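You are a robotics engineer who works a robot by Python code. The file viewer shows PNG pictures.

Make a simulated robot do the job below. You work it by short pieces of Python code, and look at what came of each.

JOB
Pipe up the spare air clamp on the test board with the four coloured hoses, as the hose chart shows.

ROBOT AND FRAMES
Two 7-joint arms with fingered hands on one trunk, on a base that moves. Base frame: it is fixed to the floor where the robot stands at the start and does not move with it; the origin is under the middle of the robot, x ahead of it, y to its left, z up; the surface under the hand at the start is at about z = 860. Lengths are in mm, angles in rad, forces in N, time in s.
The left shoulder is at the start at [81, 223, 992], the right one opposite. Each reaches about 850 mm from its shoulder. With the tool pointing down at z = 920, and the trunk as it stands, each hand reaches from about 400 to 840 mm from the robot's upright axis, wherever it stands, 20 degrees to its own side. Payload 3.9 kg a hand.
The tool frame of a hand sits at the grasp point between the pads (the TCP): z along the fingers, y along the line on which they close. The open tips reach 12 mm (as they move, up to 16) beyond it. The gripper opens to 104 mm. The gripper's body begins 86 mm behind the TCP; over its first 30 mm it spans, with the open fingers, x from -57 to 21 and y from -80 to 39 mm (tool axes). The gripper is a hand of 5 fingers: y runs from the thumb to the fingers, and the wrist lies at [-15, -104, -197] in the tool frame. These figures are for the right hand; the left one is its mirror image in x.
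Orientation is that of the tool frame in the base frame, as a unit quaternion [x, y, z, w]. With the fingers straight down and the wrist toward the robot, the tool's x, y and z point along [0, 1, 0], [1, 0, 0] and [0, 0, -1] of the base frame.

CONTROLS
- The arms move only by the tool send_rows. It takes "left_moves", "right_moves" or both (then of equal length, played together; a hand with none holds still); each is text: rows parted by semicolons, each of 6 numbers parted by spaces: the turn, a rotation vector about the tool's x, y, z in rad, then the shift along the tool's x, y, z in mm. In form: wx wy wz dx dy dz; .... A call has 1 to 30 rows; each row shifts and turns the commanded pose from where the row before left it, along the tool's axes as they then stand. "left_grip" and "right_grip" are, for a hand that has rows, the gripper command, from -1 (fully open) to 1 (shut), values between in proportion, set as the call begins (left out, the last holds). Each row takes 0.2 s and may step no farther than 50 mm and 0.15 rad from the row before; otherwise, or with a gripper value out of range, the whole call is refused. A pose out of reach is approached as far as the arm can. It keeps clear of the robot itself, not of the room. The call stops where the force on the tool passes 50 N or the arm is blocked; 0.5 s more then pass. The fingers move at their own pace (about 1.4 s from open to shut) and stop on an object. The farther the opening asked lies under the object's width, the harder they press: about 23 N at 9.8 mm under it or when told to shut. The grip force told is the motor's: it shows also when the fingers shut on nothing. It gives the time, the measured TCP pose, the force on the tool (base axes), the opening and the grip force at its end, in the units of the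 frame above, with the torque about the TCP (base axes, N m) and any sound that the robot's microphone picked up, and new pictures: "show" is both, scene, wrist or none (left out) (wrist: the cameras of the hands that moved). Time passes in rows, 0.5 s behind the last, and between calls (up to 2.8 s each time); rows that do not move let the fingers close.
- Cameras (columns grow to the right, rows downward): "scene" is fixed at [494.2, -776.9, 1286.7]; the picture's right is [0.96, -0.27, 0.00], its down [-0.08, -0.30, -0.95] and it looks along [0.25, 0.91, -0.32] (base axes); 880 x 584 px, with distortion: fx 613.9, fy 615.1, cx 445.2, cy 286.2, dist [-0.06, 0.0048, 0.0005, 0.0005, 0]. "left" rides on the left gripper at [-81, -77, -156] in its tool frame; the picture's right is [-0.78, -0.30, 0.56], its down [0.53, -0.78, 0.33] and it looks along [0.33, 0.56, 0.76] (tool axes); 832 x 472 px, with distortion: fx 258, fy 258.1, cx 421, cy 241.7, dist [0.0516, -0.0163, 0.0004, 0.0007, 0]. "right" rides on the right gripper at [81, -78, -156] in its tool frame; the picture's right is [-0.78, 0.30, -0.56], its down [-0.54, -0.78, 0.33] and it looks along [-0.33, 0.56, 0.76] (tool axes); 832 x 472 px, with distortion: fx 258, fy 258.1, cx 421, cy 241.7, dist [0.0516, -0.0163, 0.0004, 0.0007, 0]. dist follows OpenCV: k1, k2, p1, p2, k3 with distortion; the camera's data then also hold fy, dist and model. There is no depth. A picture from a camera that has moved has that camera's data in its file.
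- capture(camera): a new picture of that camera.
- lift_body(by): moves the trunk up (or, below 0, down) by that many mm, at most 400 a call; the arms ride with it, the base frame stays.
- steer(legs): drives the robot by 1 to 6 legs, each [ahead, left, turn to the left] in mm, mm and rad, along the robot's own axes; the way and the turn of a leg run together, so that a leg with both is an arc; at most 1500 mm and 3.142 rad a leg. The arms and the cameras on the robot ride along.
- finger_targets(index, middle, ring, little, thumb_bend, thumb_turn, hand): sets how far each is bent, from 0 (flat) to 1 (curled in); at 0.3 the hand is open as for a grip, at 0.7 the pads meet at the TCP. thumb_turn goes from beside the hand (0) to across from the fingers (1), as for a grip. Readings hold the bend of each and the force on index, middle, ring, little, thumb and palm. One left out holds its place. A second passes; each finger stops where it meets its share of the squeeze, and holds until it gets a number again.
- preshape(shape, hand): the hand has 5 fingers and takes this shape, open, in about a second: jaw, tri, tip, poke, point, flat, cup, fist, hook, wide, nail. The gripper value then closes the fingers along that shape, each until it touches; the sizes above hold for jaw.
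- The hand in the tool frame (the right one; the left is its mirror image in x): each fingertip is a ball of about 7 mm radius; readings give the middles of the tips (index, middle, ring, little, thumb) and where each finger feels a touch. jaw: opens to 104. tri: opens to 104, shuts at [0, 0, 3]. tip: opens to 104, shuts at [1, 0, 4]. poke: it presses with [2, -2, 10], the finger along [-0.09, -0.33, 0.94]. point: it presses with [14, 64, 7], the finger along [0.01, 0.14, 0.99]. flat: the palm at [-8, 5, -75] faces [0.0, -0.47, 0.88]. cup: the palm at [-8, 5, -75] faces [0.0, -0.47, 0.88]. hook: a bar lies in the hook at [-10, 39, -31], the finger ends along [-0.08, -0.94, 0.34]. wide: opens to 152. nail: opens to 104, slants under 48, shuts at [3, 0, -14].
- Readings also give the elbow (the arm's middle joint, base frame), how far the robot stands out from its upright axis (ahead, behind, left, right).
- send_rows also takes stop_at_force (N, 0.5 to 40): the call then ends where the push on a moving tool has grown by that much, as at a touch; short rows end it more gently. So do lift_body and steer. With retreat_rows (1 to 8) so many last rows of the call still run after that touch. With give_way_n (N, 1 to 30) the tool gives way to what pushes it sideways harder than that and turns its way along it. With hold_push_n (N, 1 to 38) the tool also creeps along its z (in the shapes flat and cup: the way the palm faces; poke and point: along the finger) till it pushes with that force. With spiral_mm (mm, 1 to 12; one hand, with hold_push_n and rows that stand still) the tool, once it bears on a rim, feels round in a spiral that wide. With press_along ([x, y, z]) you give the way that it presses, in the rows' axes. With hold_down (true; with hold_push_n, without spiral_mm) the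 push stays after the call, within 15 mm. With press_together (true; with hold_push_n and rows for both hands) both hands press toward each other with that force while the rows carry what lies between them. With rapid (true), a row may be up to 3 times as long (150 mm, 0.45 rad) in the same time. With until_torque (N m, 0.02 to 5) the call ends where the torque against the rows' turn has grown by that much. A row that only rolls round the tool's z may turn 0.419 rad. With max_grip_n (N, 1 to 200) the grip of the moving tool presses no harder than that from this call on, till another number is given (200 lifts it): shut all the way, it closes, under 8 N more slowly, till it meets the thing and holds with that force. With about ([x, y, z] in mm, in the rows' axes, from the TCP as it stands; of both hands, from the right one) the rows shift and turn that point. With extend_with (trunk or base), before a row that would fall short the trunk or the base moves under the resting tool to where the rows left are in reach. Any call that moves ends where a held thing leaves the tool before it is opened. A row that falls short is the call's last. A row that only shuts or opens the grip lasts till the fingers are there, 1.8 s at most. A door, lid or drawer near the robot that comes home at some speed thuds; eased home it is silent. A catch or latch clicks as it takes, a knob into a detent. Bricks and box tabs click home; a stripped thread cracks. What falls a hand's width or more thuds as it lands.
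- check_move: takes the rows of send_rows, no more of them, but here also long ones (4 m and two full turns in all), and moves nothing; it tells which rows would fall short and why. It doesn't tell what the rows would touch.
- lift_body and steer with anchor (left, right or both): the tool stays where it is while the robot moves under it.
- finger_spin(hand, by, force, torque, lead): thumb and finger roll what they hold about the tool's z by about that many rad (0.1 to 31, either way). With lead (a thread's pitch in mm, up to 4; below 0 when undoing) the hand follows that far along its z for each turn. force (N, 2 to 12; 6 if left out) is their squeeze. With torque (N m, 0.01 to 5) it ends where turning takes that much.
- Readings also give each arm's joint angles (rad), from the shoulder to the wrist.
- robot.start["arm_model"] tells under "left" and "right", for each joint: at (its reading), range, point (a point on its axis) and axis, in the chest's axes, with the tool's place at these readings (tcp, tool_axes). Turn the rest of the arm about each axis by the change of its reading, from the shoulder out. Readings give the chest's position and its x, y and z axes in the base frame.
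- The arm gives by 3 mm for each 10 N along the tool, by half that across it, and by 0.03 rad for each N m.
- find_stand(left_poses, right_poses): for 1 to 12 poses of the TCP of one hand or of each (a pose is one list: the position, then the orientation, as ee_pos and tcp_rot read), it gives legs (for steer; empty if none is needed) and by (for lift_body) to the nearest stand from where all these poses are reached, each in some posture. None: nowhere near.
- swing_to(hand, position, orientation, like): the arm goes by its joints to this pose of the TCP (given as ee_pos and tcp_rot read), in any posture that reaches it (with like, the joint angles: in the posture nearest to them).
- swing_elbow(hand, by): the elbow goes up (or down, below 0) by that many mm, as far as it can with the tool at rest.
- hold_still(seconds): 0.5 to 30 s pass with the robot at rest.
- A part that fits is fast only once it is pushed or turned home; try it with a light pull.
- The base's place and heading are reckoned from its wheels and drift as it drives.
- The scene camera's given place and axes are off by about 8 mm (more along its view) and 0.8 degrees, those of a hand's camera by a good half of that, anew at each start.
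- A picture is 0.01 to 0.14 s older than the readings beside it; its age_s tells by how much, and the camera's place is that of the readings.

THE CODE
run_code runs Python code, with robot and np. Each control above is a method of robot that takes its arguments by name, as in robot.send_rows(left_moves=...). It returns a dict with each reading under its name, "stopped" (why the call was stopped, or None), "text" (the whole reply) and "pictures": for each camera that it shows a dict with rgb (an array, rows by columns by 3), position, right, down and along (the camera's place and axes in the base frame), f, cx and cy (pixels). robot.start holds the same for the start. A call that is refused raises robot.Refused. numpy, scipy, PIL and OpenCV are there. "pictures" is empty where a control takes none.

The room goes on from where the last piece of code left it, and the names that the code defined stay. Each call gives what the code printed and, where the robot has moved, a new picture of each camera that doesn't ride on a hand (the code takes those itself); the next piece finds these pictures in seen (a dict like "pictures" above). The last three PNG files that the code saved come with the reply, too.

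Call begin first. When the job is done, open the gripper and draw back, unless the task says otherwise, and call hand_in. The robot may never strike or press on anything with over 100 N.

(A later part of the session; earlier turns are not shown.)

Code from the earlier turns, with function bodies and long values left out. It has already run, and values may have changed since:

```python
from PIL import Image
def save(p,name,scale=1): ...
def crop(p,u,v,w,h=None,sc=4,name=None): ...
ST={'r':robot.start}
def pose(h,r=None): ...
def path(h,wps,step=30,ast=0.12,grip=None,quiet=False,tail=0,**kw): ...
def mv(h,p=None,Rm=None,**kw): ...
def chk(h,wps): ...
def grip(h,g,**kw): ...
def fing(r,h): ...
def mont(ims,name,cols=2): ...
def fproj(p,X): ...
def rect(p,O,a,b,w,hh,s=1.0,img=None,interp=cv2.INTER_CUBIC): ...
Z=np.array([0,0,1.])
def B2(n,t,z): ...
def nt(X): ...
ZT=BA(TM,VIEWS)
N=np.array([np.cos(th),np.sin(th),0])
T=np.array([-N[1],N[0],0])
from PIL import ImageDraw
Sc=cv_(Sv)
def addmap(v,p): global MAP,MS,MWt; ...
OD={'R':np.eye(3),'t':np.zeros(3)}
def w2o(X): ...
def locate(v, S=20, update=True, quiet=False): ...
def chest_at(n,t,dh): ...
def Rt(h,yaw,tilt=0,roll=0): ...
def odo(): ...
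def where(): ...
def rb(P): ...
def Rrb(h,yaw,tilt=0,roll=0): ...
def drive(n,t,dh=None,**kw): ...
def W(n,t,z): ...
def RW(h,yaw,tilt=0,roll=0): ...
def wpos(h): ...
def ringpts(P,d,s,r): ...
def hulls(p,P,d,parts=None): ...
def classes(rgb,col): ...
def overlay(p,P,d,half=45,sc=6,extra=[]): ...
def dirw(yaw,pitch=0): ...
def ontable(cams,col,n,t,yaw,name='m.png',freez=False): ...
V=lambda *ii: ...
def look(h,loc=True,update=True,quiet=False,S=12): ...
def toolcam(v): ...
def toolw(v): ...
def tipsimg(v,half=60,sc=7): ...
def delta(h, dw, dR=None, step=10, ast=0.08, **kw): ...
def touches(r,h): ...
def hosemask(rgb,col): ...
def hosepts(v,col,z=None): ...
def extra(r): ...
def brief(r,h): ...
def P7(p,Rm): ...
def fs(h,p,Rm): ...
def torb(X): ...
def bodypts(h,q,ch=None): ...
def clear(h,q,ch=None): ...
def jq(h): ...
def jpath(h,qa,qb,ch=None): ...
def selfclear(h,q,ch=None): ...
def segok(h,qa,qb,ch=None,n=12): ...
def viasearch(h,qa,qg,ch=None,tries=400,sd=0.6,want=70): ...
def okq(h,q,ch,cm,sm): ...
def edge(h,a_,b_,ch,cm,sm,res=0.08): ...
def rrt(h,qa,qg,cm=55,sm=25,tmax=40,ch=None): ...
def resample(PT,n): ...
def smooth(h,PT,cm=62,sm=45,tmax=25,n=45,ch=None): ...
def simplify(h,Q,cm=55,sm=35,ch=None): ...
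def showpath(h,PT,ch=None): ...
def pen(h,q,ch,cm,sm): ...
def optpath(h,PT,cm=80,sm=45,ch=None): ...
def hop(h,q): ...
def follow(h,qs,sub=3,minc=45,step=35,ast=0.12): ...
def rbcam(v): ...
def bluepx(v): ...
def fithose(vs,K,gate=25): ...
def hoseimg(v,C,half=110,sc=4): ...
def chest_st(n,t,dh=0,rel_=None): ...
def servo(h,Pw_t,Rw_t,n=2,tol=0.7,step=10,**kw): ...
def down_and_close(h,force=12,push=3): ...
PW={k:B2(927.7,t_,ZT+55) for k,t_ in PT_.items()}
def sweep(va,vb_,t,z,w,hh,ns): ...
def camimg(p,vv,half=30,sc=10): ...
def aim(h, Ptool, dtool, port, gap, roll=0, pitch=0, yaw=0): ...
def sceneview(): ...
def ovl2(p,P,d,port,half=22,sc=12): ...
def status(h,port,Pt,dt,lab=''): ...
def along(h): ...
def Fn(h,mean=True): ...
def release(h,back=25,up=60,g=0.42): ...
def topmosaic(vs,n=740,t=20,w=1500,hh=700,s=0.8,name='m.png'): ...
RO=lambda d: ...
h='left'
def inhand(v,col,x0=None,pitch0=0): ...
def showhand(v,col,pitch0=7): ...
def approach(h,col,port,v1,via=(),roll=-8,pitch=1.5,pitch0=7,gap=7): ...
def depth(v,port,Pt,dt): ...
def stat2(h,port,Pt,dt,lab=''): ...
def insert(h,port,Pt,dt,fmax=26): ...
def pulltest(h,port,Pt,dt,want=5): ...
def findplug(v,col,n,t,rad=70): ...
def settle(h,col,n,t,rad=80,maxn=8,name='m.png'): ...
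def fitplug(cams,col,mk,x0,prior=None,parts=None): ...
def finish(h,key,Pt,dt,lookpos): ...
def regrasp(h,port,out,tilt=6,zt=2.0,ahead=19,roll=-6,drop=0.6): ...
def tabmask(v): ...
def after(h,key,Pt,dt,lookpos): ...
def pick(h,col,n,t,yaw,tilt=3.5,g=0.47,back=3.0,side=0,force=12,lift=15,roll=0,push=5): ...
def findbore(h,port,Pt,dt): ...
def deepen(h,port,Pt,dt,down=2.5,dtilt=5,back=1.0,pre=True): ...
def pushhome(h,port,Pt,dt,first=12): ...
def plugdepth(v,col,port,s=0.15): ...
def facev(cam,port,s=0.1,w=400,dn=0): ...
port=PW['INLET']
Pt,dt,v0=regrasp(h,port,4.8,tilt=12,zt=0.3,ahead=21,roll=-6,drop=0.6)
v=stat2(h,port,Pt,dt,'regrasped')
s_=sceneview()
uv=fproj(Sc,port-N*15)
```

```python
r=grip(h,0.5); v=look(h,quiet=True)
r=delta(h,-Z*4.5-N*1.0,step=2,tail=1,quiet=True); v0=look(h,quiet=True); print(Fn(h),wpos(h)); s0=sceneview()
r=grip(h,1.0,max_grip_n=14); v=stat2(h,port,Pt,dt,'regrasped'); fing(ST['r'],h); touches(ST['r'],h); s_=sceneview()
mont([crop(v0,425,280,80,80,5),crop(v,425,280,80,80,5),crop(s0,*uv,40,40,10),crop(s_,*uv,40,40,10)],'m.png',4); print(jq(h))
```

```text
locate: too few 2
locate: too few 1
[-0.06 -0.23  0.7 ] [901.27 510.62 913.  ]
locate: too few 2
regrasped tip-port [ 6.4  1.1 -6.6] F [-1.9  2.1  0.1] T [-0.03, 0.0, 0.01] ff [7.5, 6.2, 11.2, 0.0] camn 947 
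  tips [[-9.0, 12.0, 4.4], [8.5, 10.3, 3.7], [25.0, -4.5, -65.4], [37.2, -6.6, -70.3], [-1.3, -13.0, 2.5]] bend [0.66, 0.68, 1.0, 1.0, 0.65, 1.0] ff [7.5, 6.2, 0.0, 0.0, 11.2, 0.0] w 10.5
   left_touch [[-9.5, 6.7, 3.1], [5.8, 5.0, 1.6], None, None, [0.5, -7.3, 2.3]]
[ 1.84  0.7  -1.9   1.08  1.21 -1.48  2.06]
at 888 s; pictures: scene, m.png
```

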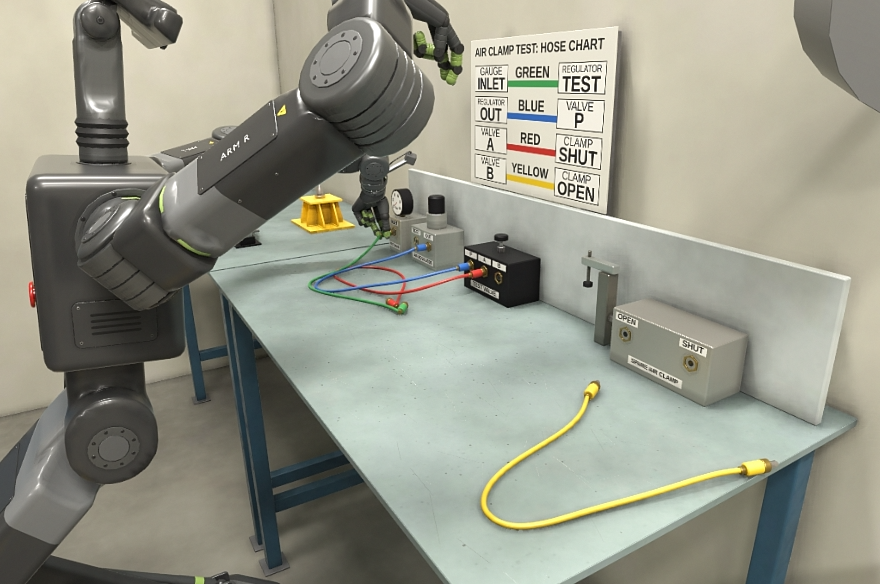

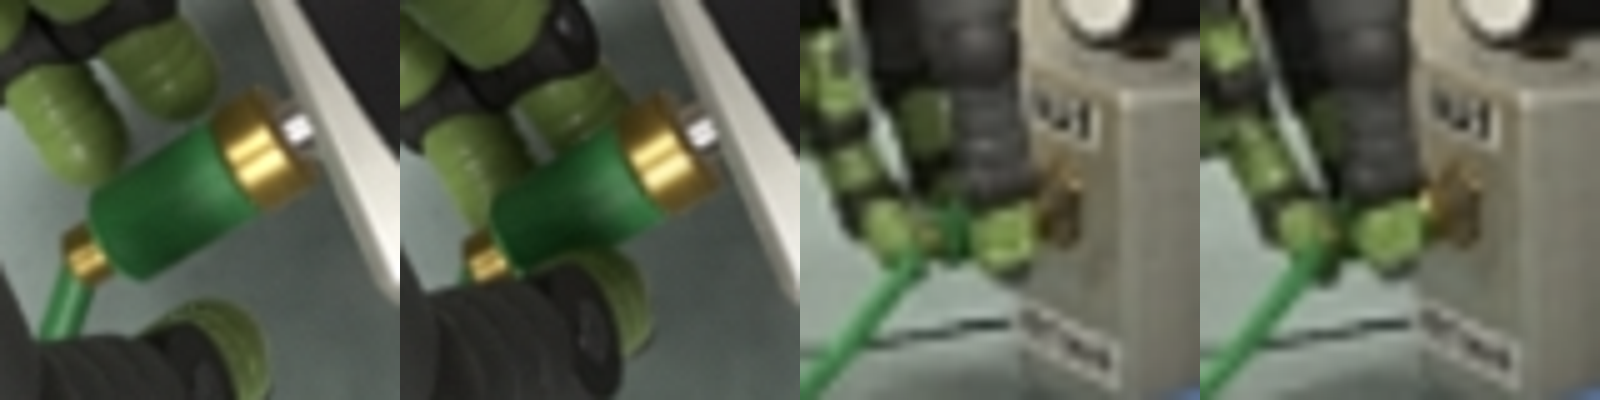

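```python
Pt=np.array([0,-0.8,1.0])+dt*22
for dv in (T*1.5+Z*1.5,Z*1.5,Z*1.5):
    r=delta(h,dv,step=1,tail=1,quiet=True); v=stat2(h,port,Pt,dt,'adj'); print('   ',wpos(h))
touches(ST['r'],h); s_=sceneview()
mont([crop(v,425,280,80,80,5),crop(s_,*uv,40,40,10)],'m.png',4)
```

```text
locate: too few 2
adj tip-port [ 8.3  0.7 -5.1] F [-2.   1.3 -0.6] T [-0.02, 0.02, 0.04] ff [7.6, 6.2, 11.4, 0.1] camn 948 
    [900.15 510.75 913.3 ]
locate: too few 2
adj tip-port [ 8.3  0.9 -5. ] F [-3.3  1.  -1.6] T [0.01, 0.03, 0.04] ff [7.3, 6.2, 12.0, 0.0] camn 948 
    [899.42 511.07 914.1 ]
locate: too few 1
adj tip-port [ 8.9 -0.5 -2.1] F [-3.3  1.  -1.8] T [0.0, 0.05, 0.04] ff [8.4, 5.7, 12.4, 0.0] camn 949 
    [900.49 511.17 914.5 ]
   left_touch [[-10.0, 8.7, 3.7], [6.4, 7.1, 1.0], None, None, [-0.2, -7.3, 1.9]]
at 897 s; pictures: scene, m.png
```

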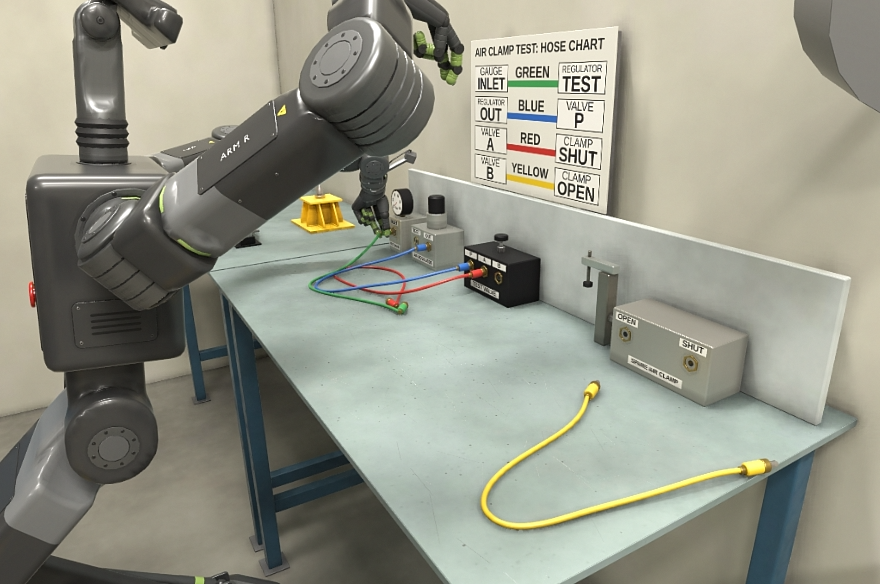

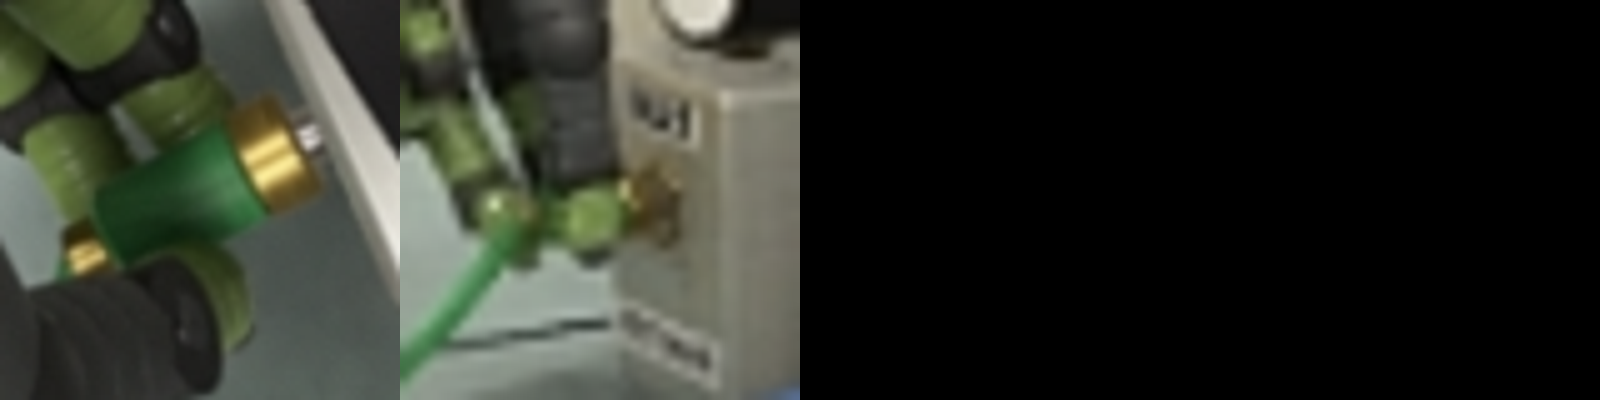

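```python
def push2(h,port,Pt,dt,steps=(5,3,2.5,2.5,2,2),fmax=27):
    snap=False
    for i,L_ in enumerate(steps):
        f=Fn(h); lat=np.clip(f[1:]*0.3,-1,1)
        r=delta(h,N*L_+T*lat[0]+Z*lat[1],step=1.2,stop_at_force=16,max_grip_n=23,quiet=True); snap|='snap' in r['text']
        if extra(r): print(extra(r))
        v=stat2(h,port,Pt,dt,'push'); snap|='snap' in ST['r']['text']; print('     ',wpos(h),ST['r'][h+'_touch'])
        ff=ST['r'][h+'_finger forces']
        if snap or Fn(h)[0]<-fmax or ff[4]<12: break
    print('SNAP' if snap else 'no snap'); return snap,v
snap,v=push2(h,port,Pt,dt); s_=sceneview()
mont([crop(v,425,280,80,80,5),crop(s_,*uv,40,40,10)],'m.png',4)
```

```text
locate: too few 1
push tip-port [10.   2.5 -2.7] F [-11.1   2.2  -1.3] T [0.0, 0.05, 0.1] ff [12.7, 15.2, 20.0, 0.0] camn 951 
      [902.65 512.82 914.5 ] [[-8.5, 7.2, 3.8], [6.4, 6.5, 1.6], None, None, [-0.2, -7.5, 1.0]]
locate: too few 1
push tip-port [12.3  1.9 -8.4] F [-12.2  -0.4 -10.2] T [0.01, -0.08, 0.15] ff [12.6, 10.4, 18.9, 0.0] camn 953 
      [905.94 511.94 909.1 ] [[-9.1, 6.3, -2.5], [4.5, 4.7, -3.6], None, None, [2.4, -5.1, -6.2]]
locate: too few 1
push tip-port [ 16.3   2.7 -10.1] F [-13.4  -0.6 -10.1] T [0.03, -0.12, 0.18] ff [11.9, 11.1, 18.7, 0.1] camn 958 
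      [907.66 512.47 908.  ] [[-7.9, 7.8, -3.4], [4.8, 3.9, -4.7], None, None, [3.2, -5.8, -6.7]]
locate: too few 1
push tip-port [ 17.8   1.  -11.6] F [-11.4  -1.  -12.6] T [0.01, -0.02, 0.2] ff [17.2, 0.0, 22.7, 0.0] camn 959 
      [909.93 511.69 906.4 ] [[-9.8, 8.3, -5.0], None, None, None, [2.2, -3.8, -6.0]]
locate: too few 2
push tip-port [ 17.    1.1 -11.7] F [-14.8  -0.5 -10.7] T [0.01, -0.05, 0.14] ff [15.9, 0.0, 23.7, 0.0] camn 959 
      [910.38 512.5  905.4 ] [[-9.7, 8.6, -6.7], None, None, None, [3.6, -3.6, -5.8]]
locate: too few 1
push tip-port [ 21.2   0.3 -13.8] F [-14.1  -0.7 -10.9] T [0.06, -0.09, 0.16] ff [15.4, 0.0, 23.9, 0.0] camn 963 
      [912.16 512.17 905.2 ] [[-9.7, 8.0, -6.3], None, None, None, [2.8, -4.0, -6.4]]
no snap
at 913 s; pictures: scene, m.png
```

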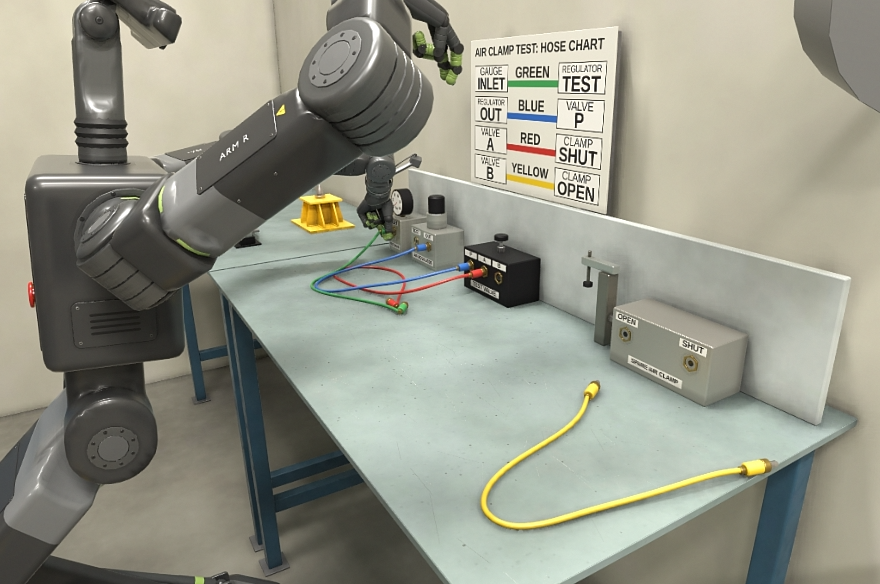

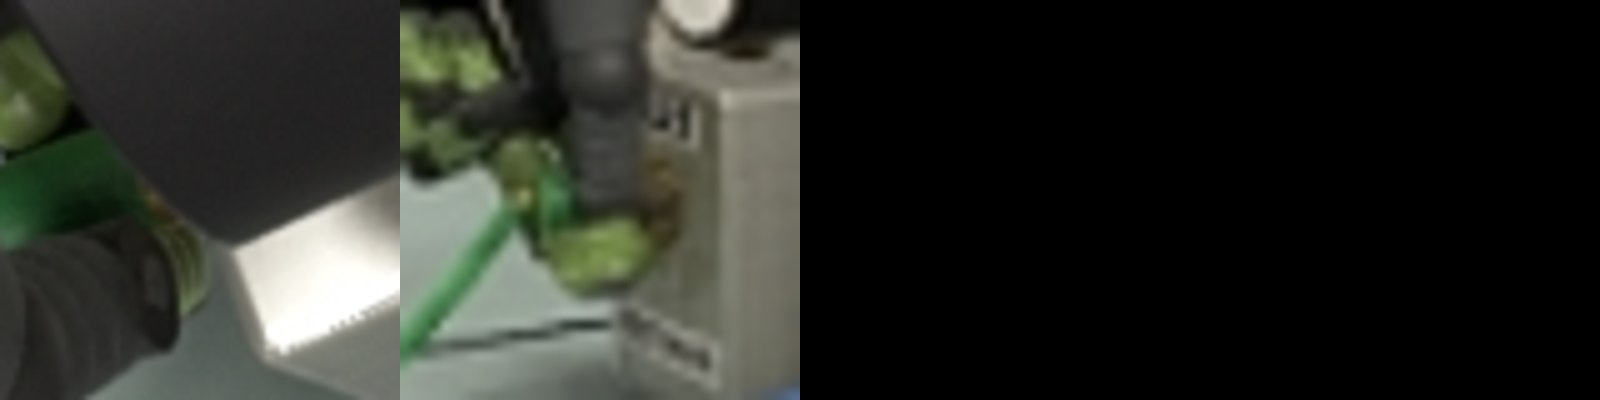

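```python
r=delta(h,-N*4+Z*5,step=1.5,tail=1,quiet=True); v=stat2(h,port,Pt,dt,'ease')
r=grip(h,0.42); brief(r,h)
p,Rm=pose(h); r=path(h,[(p+OD['R'].T@(-N*12+Z*22),None),(p+OD['R'].T@(-N*60+Z*50),None)],step=6,stop_at_force=8)
v=look(h); s_=sceneview()
mont([plugdepth(v,'green',port),overlay(v['w'],port,N,36,6),crop(s_,*fproj(Sc,port-N*15),40,40,10)],'m.png',3); save(v,'l.png')
```

```text
locate: too few 1
ease tip-port [ 20.7   0.2 -14.8] F [ -5.9  -0.6 -18.2] T [0.01, 0.02, 0.14] ff [17.2, 0.0, 23.5, 0.0] camn 962 
left t 920.5 w-pos [910.8 511.1 903.5] F(ntz) [ 0.6  0.1 -0.2] w 30.9 gf 0.0 
left t 924.6 w-pos [852.6 512.7 966.1] F(ntz) [ 0.8 -0.1 -0.4] w 30.7 gf 0.1 
locate n 11 shift [-2.4  -2.63] yaw deg -0.13 noise [-0.01 -0.01  0.52 -0.05  0.17 -0.  ] res px 0.08
at 927 s; pictures: scene, m.png, l.png
```

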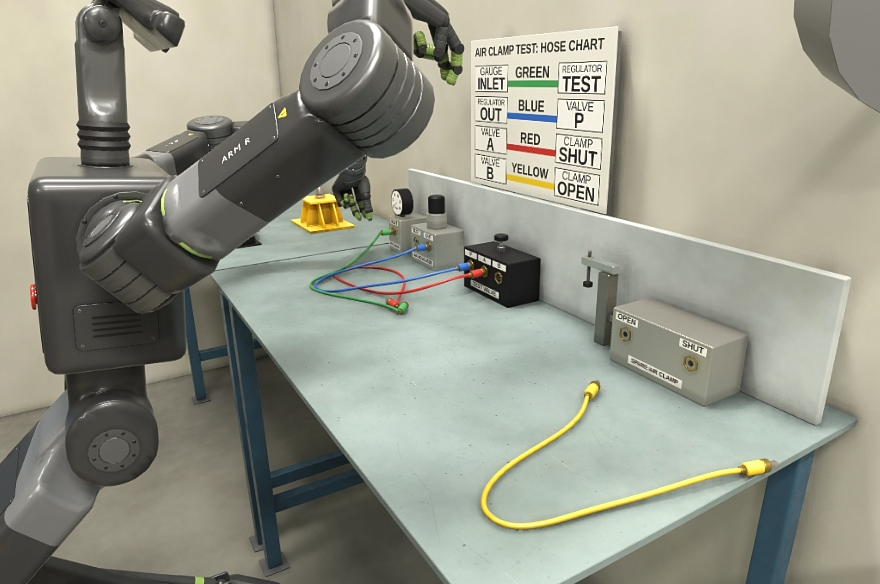

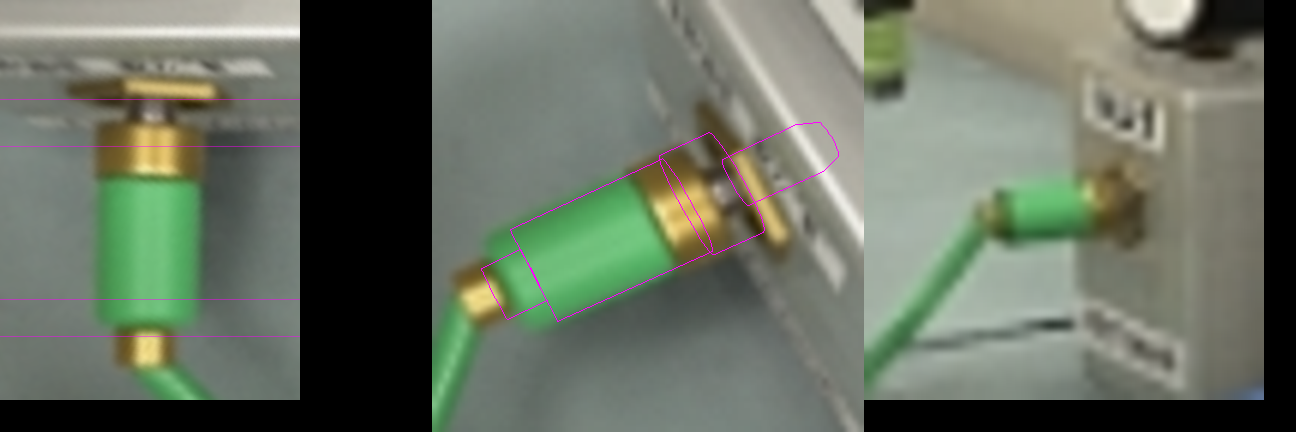

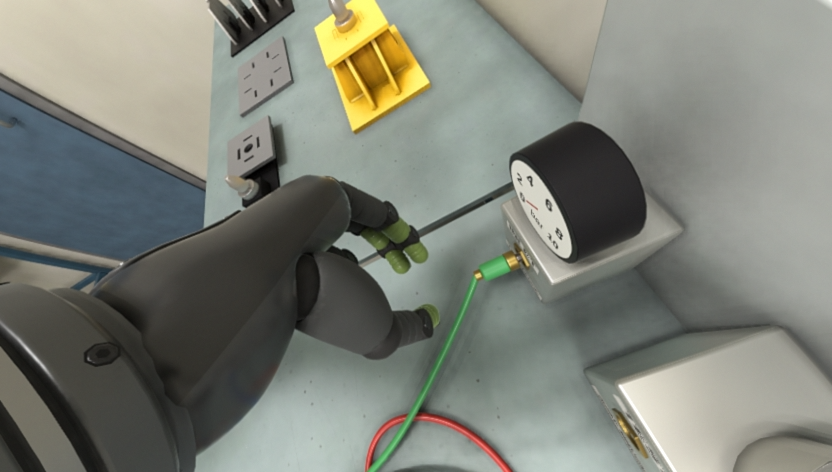

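```python
addmap(v,v['w'])
def Rv(theta,yaw=0):
    a=np.radians(theta); f=dirw(yaw); l=dirw(yaw+90)
    y=f*np.cos(a)+Z*np.sin(a); z=f*np.sin(a)-Z*np.cos(a); return np.column_stack([np.cross(y,z),y,z])
print(Rv(0).round(2)); print(Rt(h,-90).round(2))
Rw=Rv(30)
tg=port-N*85+Z*45
print(chk(h,[(w2o(tg),OD['R'].T@Rw),(w2o(port-N*45),None)]))
```

```text
[[-0.27  0.96  0.  ]
 [ 0.96  0.27  0.  ]
 [ 0.    0.   -1.  ]]
[[-0.27  0.96  0.  ]
 [ 0.96  0.27  0.  ]
 [ 0.    0.   -1.  ]]
every row is in reach
left fingertips at the last pose, as now bent (base frame): [[728.0, 737.0, 925.0], [723.0, 753.0, 925.0], [666.0, 753.0, 962.0], [659.0, 762.0, 967.0], [688.0, 733.0, 903.0]]
{'stopped': None, 'text': 'every row is in reach\nleft fingertips at the last pose, as now bent (base frame): [[728.0, 737.0, 925.0], [723.0, 753.0, 925.0], [666.0, 753.0, 962.0], [659.0, 762.0, 967.0], [688.0, 733.0, 903.0]]', 'every row is in reach': '', 'left fingertips at the last pose, as now bent (base frame)': [[728.0, 737.0, 925.0], [723.0, 753.0, 925.0], [666.0, 753.0, 962.0], [659.0, 762.0, 967.0], [688.0, 733.0, 903.0]], 'pictures': {}}
at 929 s; pictures: scene
```

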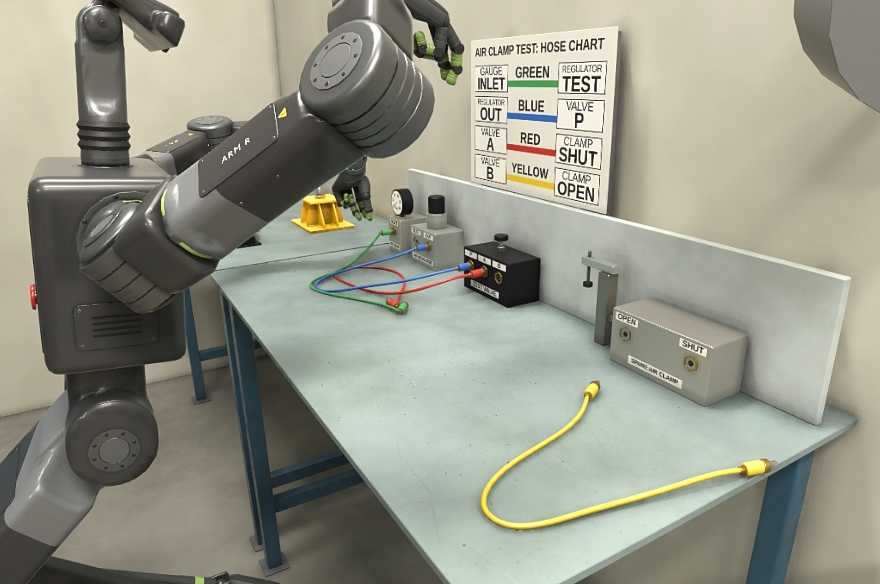

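```python
r=mv(h,w2o(tg),OD['R'].T@Rw,grip=1.0,max_grip_n=23,step=15,ast=0.1,tail=1); print(extra(r)); fing(r,h); touches(r,h)
v=look(h); s_=sceneview(); print(jq(h)); save(v,'l.png')
mont([plugdepth(v,'green',port),crop(s_,*fproj(Sc,port-N*50+Z*30),80,80,5)],'m.png',3)
```

```text
left t 934.8 w-pos [843.8 508.1 962.8] F(ntz) [-0.2  1.   0. ] w 0.0 gf 23.0 
[]
  tips [[-6.1, -0.2, 3.5], [9.8, -7.5, -4.0], [24.7, -3.7, -65.0], [36.4, -4.8, -70.4], [0.7, 7.9, -1.8]] bend [0.71, 0.75, 1.0, 1.0, 0.76, 1.0] ff [0.0, 0.0, 0.1, 0.1, 0.0, 0.0] w 0.0
locate n 10 shift [4.91 0.86] yaw deg -0.10 noise [ 0.02  0.    0.51 -0.05 -0.14 -0.  ] res px 0.19
[ 1.97  1.37 -2.01  1.8   0.62 -0.46  1.09]
at 937 s; pictures: scene, l.png, m.png
```

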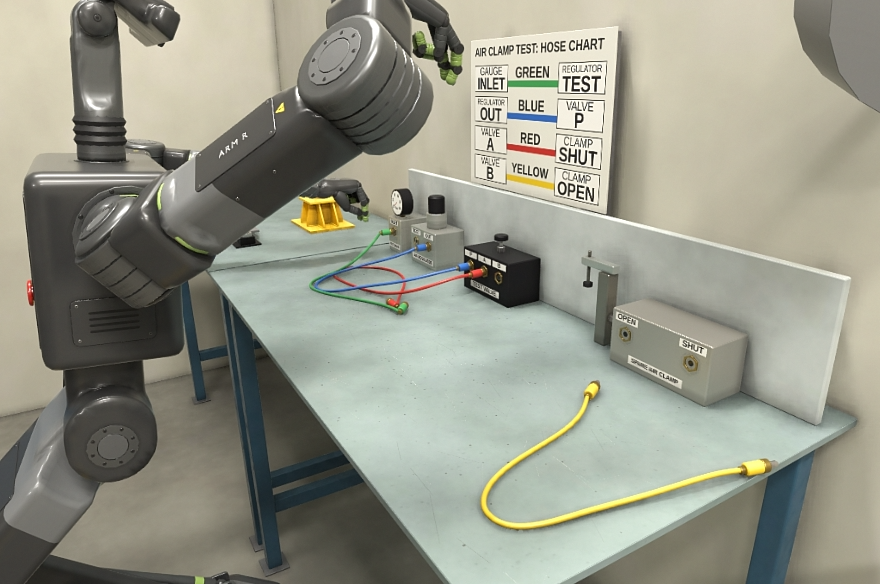

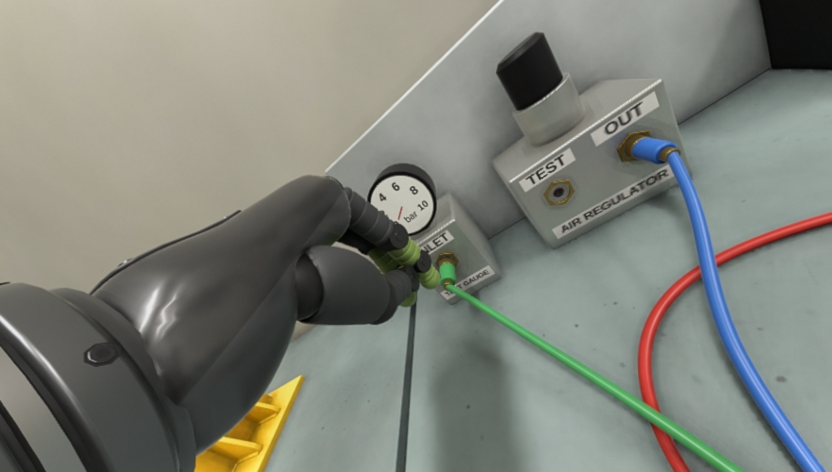

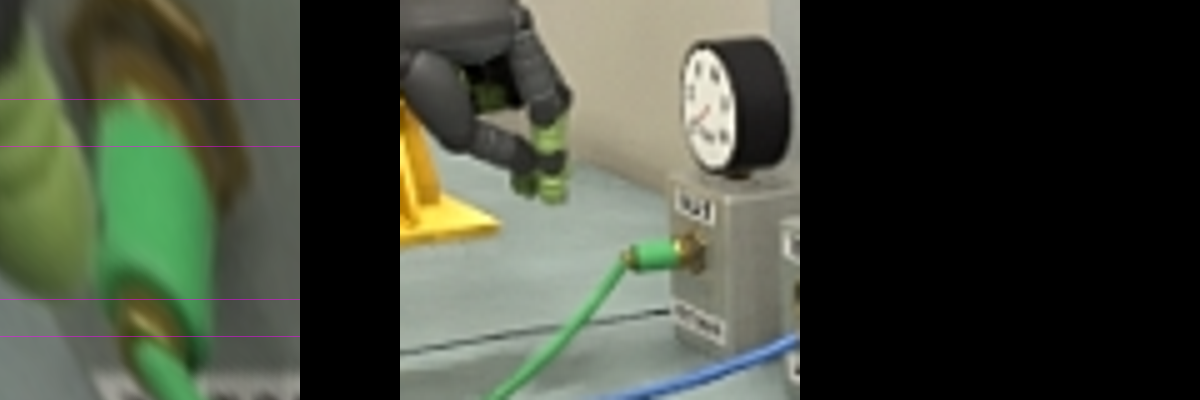

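```python
addmap(v,v['w'])
r=grip(h,0.6); r=grip(h,0.78); fing(r,h)
tips=np.array(r[h+'_fingertips']); mid=(tips[0]+tips[1])/2; print(mid)
Rw=Rv(25)
def vpos(port,back,up=1.0,side=0): return port-N*back+Z*up+T*side-Rw@mid
r=mv(h,w2o(vpos(port,62,10)),OD['R'].T@Rw,step=8,tail=1,stop_at_force=6)
v=servo(h,vpos(port,58,2),Rw,step=4,n=3,tol=0.6); print(Fn(h)); s_=sceneview()
def vshow(v,port):
    Pw,Rw_=toolw(v); tp=[Pw+Rw_@np.array(q) for q in v['tips']]; print('  tips-port',[nt(q-port).round(1).tolist() for q in (tp[0],tp[1],tp[4])])
    return overlay(v['w'],port-N*4.5,N,36,6)
mont([vshow(v,port),crop(s_,*fproj(Sc,port-N*35),40,40,10)],'m.png',3)
```

```text
tips [[-8.2, 13.6, 3.1], [9.0, 12.7, 3.6], [25.3, -7.1, -56.0], [35.8, -8.0, -61.9], [0.0, -12.3, 2.8]] bend [0.65, 0.66, 0.95, 0.96, 0.66, 1.0] ff [0.0, 0.0, 0.0, 0.1, 0.0, 0.0] w 10.1
[ 0.4  13.15  3.35]
left t 944.0 w-pos [852.5 510.7 924.4] F(ntz) [ 0.1 -0.6 -0.1] w 10.7 gf 0.1 
servo err ntz [ 0.7  0.1 -0.7]
[-0.05  0.49 -0.32]
  tips-port [[-58.4, -8.6, 3.0], [-58.5, 8.5, 1.9], [-82.0, -0.1, -8.0]]
at 953 s; pictures: scene, m.png
```

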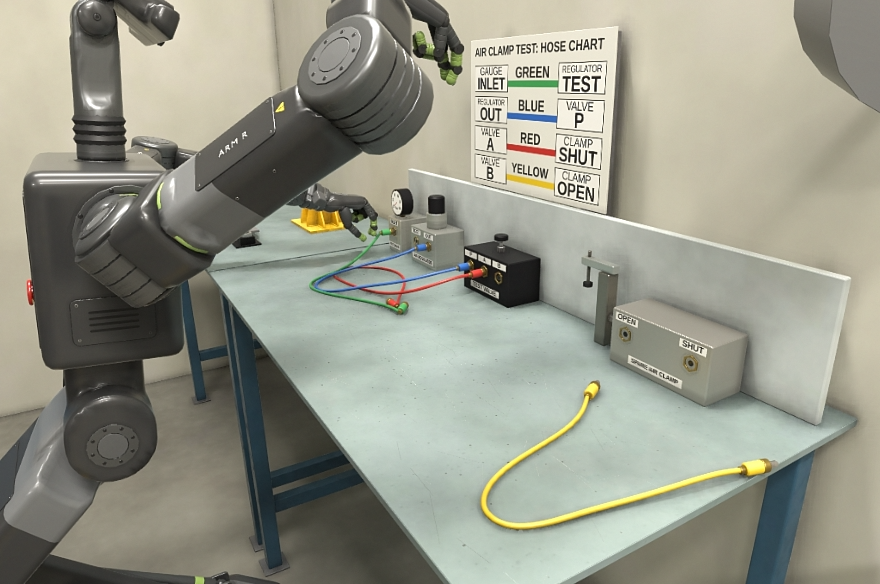

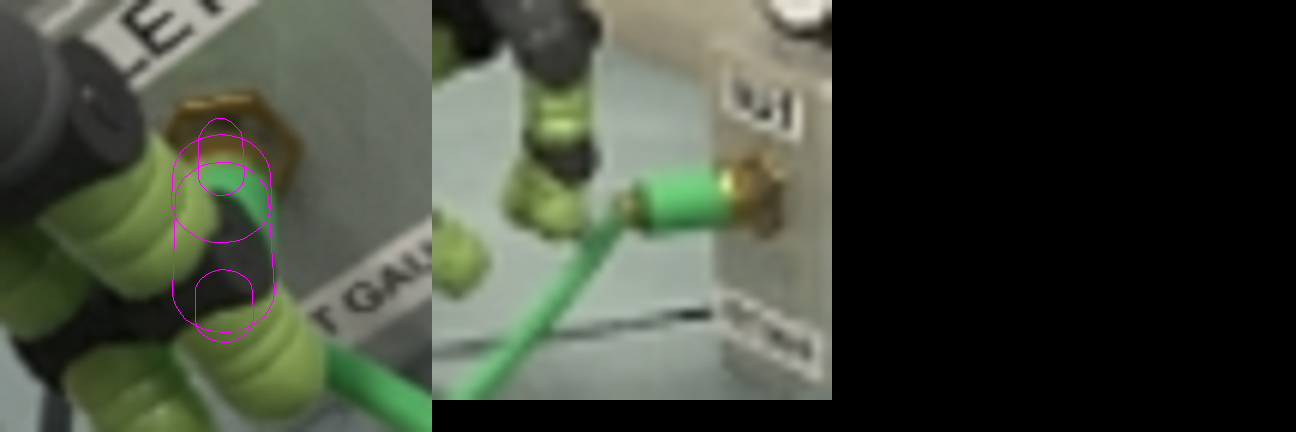

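```python
def vstat(h,port,lab=''):
    v=look(h,quiet=True); Pw,Rw_=toolw(v); r=ST['r']; tp=[nt(Pw+Rw_@np.array(q)-port).round(1).tolist() for q in v['tips'][:2]]
    print(lab,'tips',tp,'F',Fn(h).round(1),'ff',[r[h+'_finger forces'][i] for i in(0,1,4)],'y',v['tips'][:2,1],'touch',[None if q is None else nt(Pw+Rw_@np.array(q)-port).round(1).tolist() for q in (r.get(h+'_touch') or [None,None])[:2]],extra(r) or ''); return v
r=delta(h,N*16,step=1.2,stop_at_force=4,quiet=True); print(extra(r)); v=vstat(h,port,'touch'); s_=sceneview()
mont([vshow(v,port),crop(s_,*fproj(Sc,port-N*35),40,40,10)],'m.png',3)
```

```text
[]
touch tips [[-43.2, -9.2, 4.0], [-43.4, 8.6, 2.5]] F [-0.3 -0.1  0.4] ff [0.0, 0.2, 0.1] y [13.8 13.1] touch [None, None] 
  tips-port [[-43.2, -9.2, 4.0], [-43.4, 8.6, 2.5], [-66.9, 0.0, -7.5]]
at 960 s; pictures: scene, m.png
```

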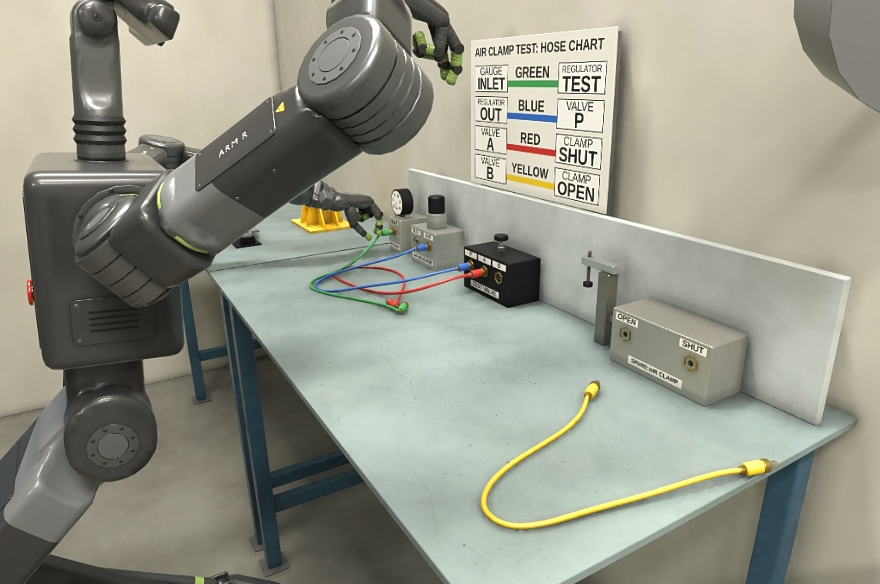

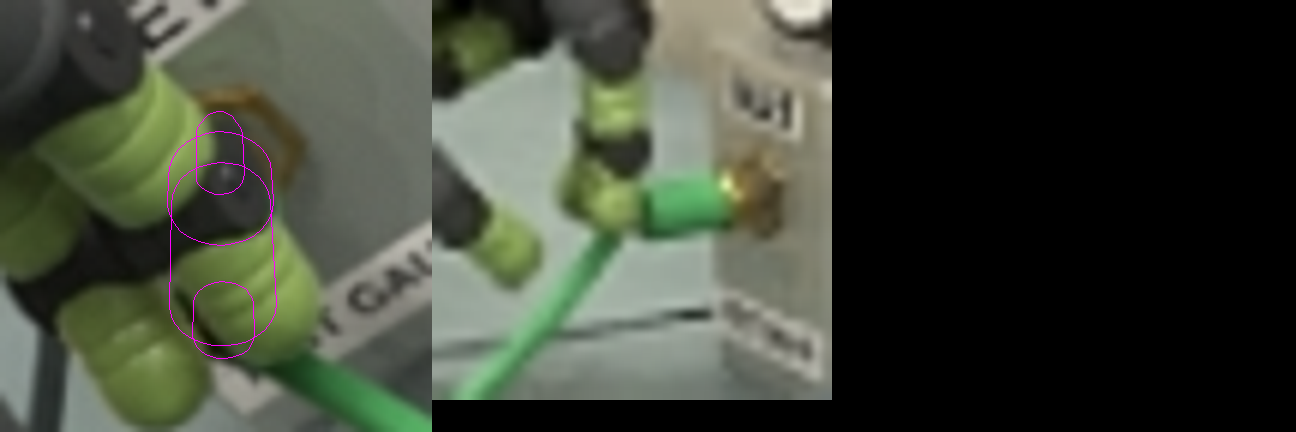

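```python
r=delta(h,-N*10,step=2,quiet=True,tail=1); v=vstat(h,port,'back'); s0=sceneview()
v=servo(h,vpos(port,53,-2.5),Rw,step=3,n=2,tol=0.6); v=vstat(h,port,'low'); s1=sceneview()
r=delta(h,N*9,step=1.2,stop_at_force=4,quiet=True); print(extra(r)); v=vstat(h,port,'touch'); s_=sceneview()
uv=fproj(Sc,port-N*35)
mont([vshow(v,port),crop(s0,*uv,30,30,12),crop(s1,*uv,30,30,12),crop(s_,*uv,30,30,12)],'m.png',4)
```

```text
back tips [[-52.7, -8.9, 0.9], [-52.7, 8.3, 1.6]] F [-0.4 -0.   0.3] ff [0.0, 0.1, 0.0] y [12.8 13.1] touch [None, None] 
servo err ntz [ 0.2 -0.3 -0.3]
low tips [[-52.8, -8.4, -3.4], [-52.8, 8.8, -2.7]] F [ 0.4  0.3 -0.4] ff [0.0, 0.0, 0.0] y [12.8 13.1] touch [None, None] 
[]
touch tips [[-45.3, -9.9, -4.4], [-44.6, 8.6, -3.5]] F [-2.5 -0.5 -0.2] ff [0.0, 0.6, 0.0] y [12.1 13.1] touch [None, [-37.6, 5.0, -2.5]] 
  tips-port [[-45.3, -9.9, -4.4], [-44.6, 8.6, -3.5], [-68.1, 0.1, -13.7]]
at 974 s; pictures: scene, m.png
```

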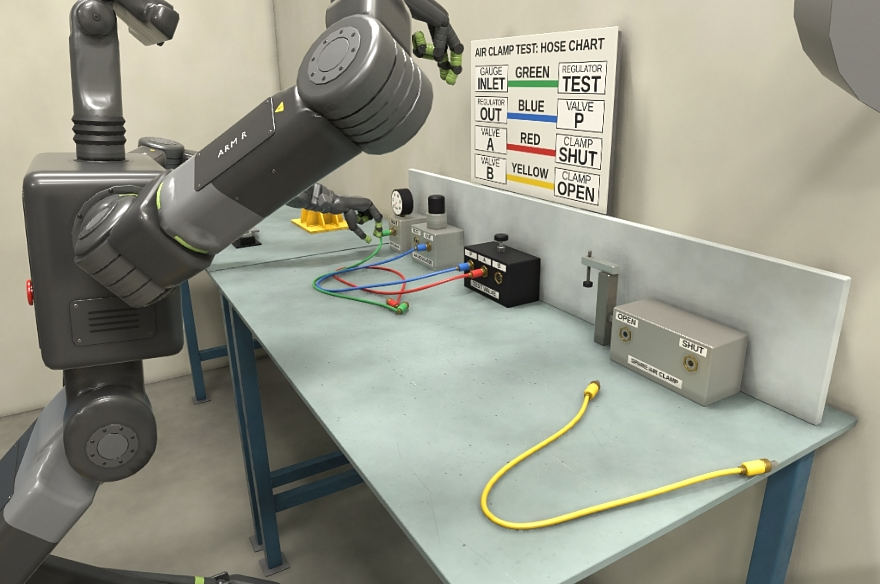

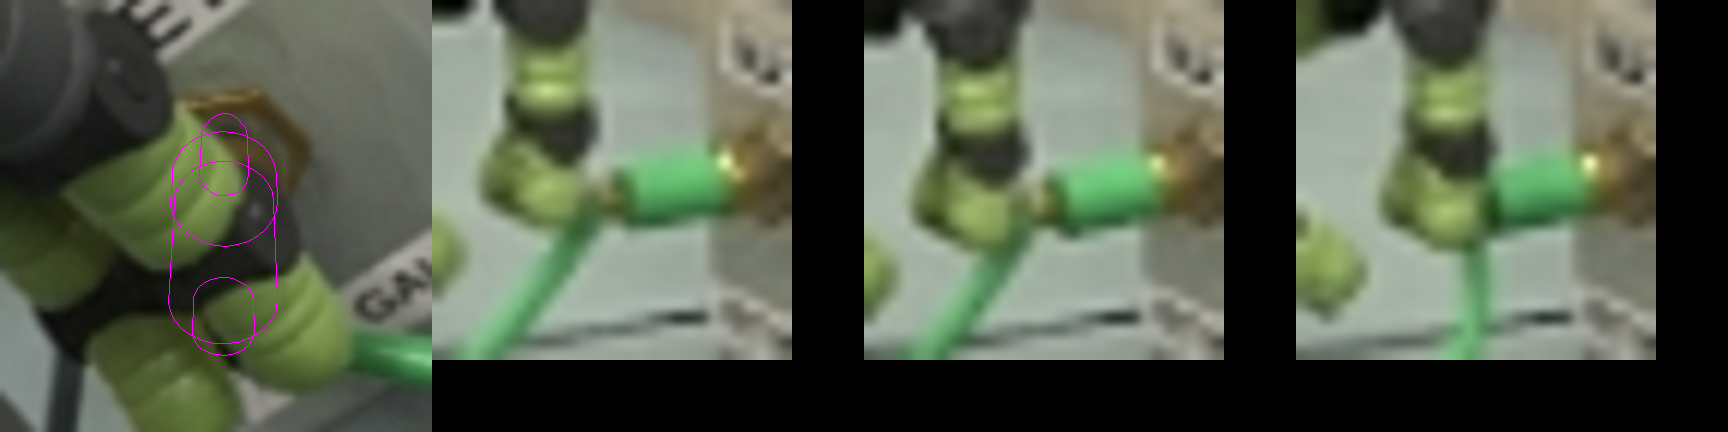

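```python
snap=False
for dv in (N*2.5+Z*0.5,N*1.5+Z*2,N*2+Z*1.2):
    r=delta(h,dv,step=1.0,stop_at_force=12,quiet=True); snap|='snap' in r['text']; print(extra(r)); v=vstat(h,port,'push'); snap|='snap' in ST['r']['text']
    if snap: break
s_=sceneview(); mont([vshow(v,port),crop(s_,*uv,30,30,12)],'m.png',4)
```

```text
[]
push tips [[-44.2, -9.3, -2.7], [-43.9, 8.8, -2.7]] F [-4.6 -0.9 -0.5] ff [0.1, 1.9, 0.1] y [12.1 12.3] touch [None, [-36.6, 4.7, -2.0]] 
[]
push tips [[-41.5, -8.1, -2.4], [-43.3, 10.0, -1.0]] F [-7.5  0.4 -0.1] ff [0.0, 5.3, 0.0] y [13.1 12. ] touch [None, [-36.8, 6.8, -2.6]] 
[]
push tips [[-43.1, -8.6, 0.5], [-44.3, 8.8, 1.3]] F [-8.6  0.8 -0. ] ff [0.0, 10.2, 0.0] y [11.4 10.7] touch [None, [-37.3, 5.6, -0.7]] 
  tips-port [[-43.1, -8.6, 0.5], [-44.3, 8.8, 1.3], [-64.9, 0.6, -9.4]]
at 985 s; pictures: scene, m.png
```

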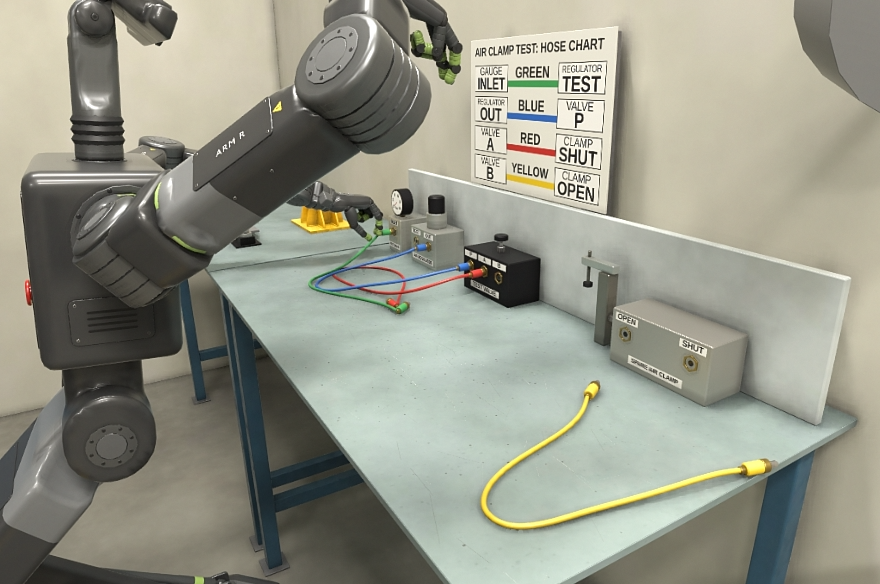

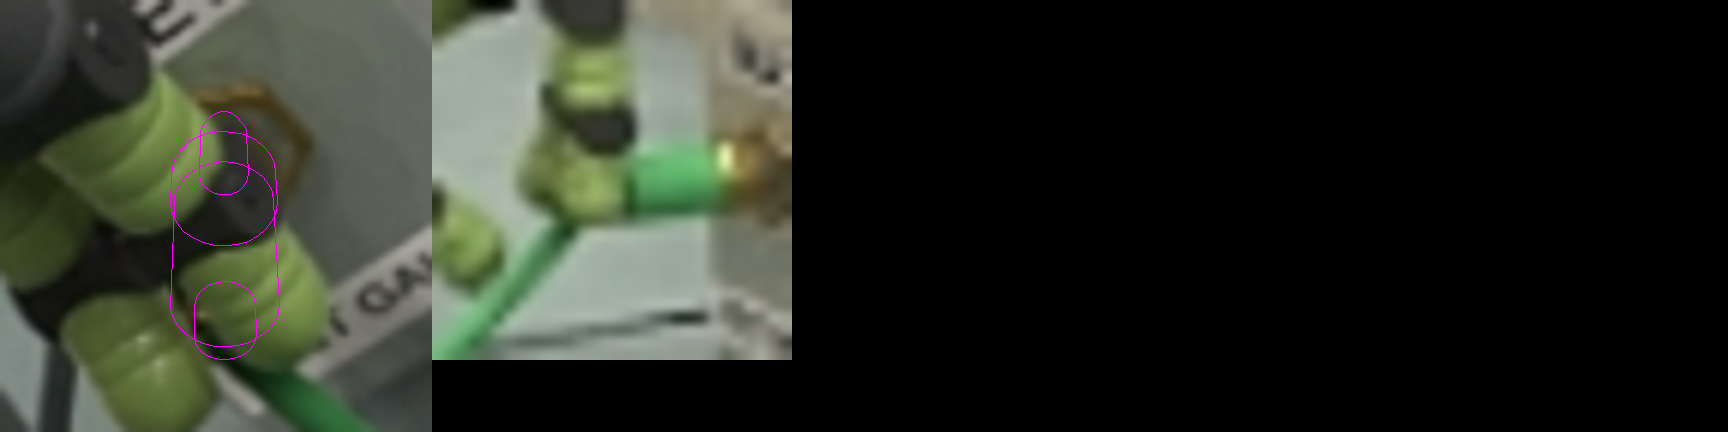

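```python
for i in range(7):
    f=Fn(h); lat=np.clip(f[1:]*0.2,-0.5,0.5)
    r=delta(h,N*2.2+T*lat[0]+Z*(lat[1]-(0.5 if i==0 else 0)),step=1.1,stop_at_force=12,quiet=True); snap|='snap' in r['text']; print(extra(r)); v=vstat(h,port,'push'); snap|='snap' in ST['r']['text']
    if snap or Fn(h)[0]<-26 or np.abs(Fn(h)[1:]).max()>6: break
print(snap); s_=sceneview(); mont([vshow(v,port),crop(s_,*uv,30,30,12)],'m.png',4)
```

```text
[]
push tips [[-41.2, -7.5, 0.7], [-42.9, 10.5, 0.6]] F [-15.6   0.5   0.1] ff [0.0, 16.1, 0.1] y [13.5 12. ] touch [None, [-36.3, 5.8, -1.0]] 
[]
push tips [[-41.1, -9.0, -0.1], [-41.2, 9.3, 2.1]] F [-18.1   0.7   0.2] ff [0.1, 17.8, 0.0] y [12.  12.9] touch [None, [-34.9, 5.0, -1.4]] 
['heard: snap']
push tips [[-37.5, -9.5, 1.1], [-38.2, 9.1, -0.6]] F [-17.   -0.5   0.6] ff [0.0, 16.8, 0.0] y [13.4 11.9] touch [None, [-32.2, 5.6, -1.4]] 
True
  tips-port [[-37.5, -9.5, 1.1], [-38.2, 9.1, -0.6], [-60.9, 0.9, -9.8]]
at 996 s; pictures: scene, m.png
```

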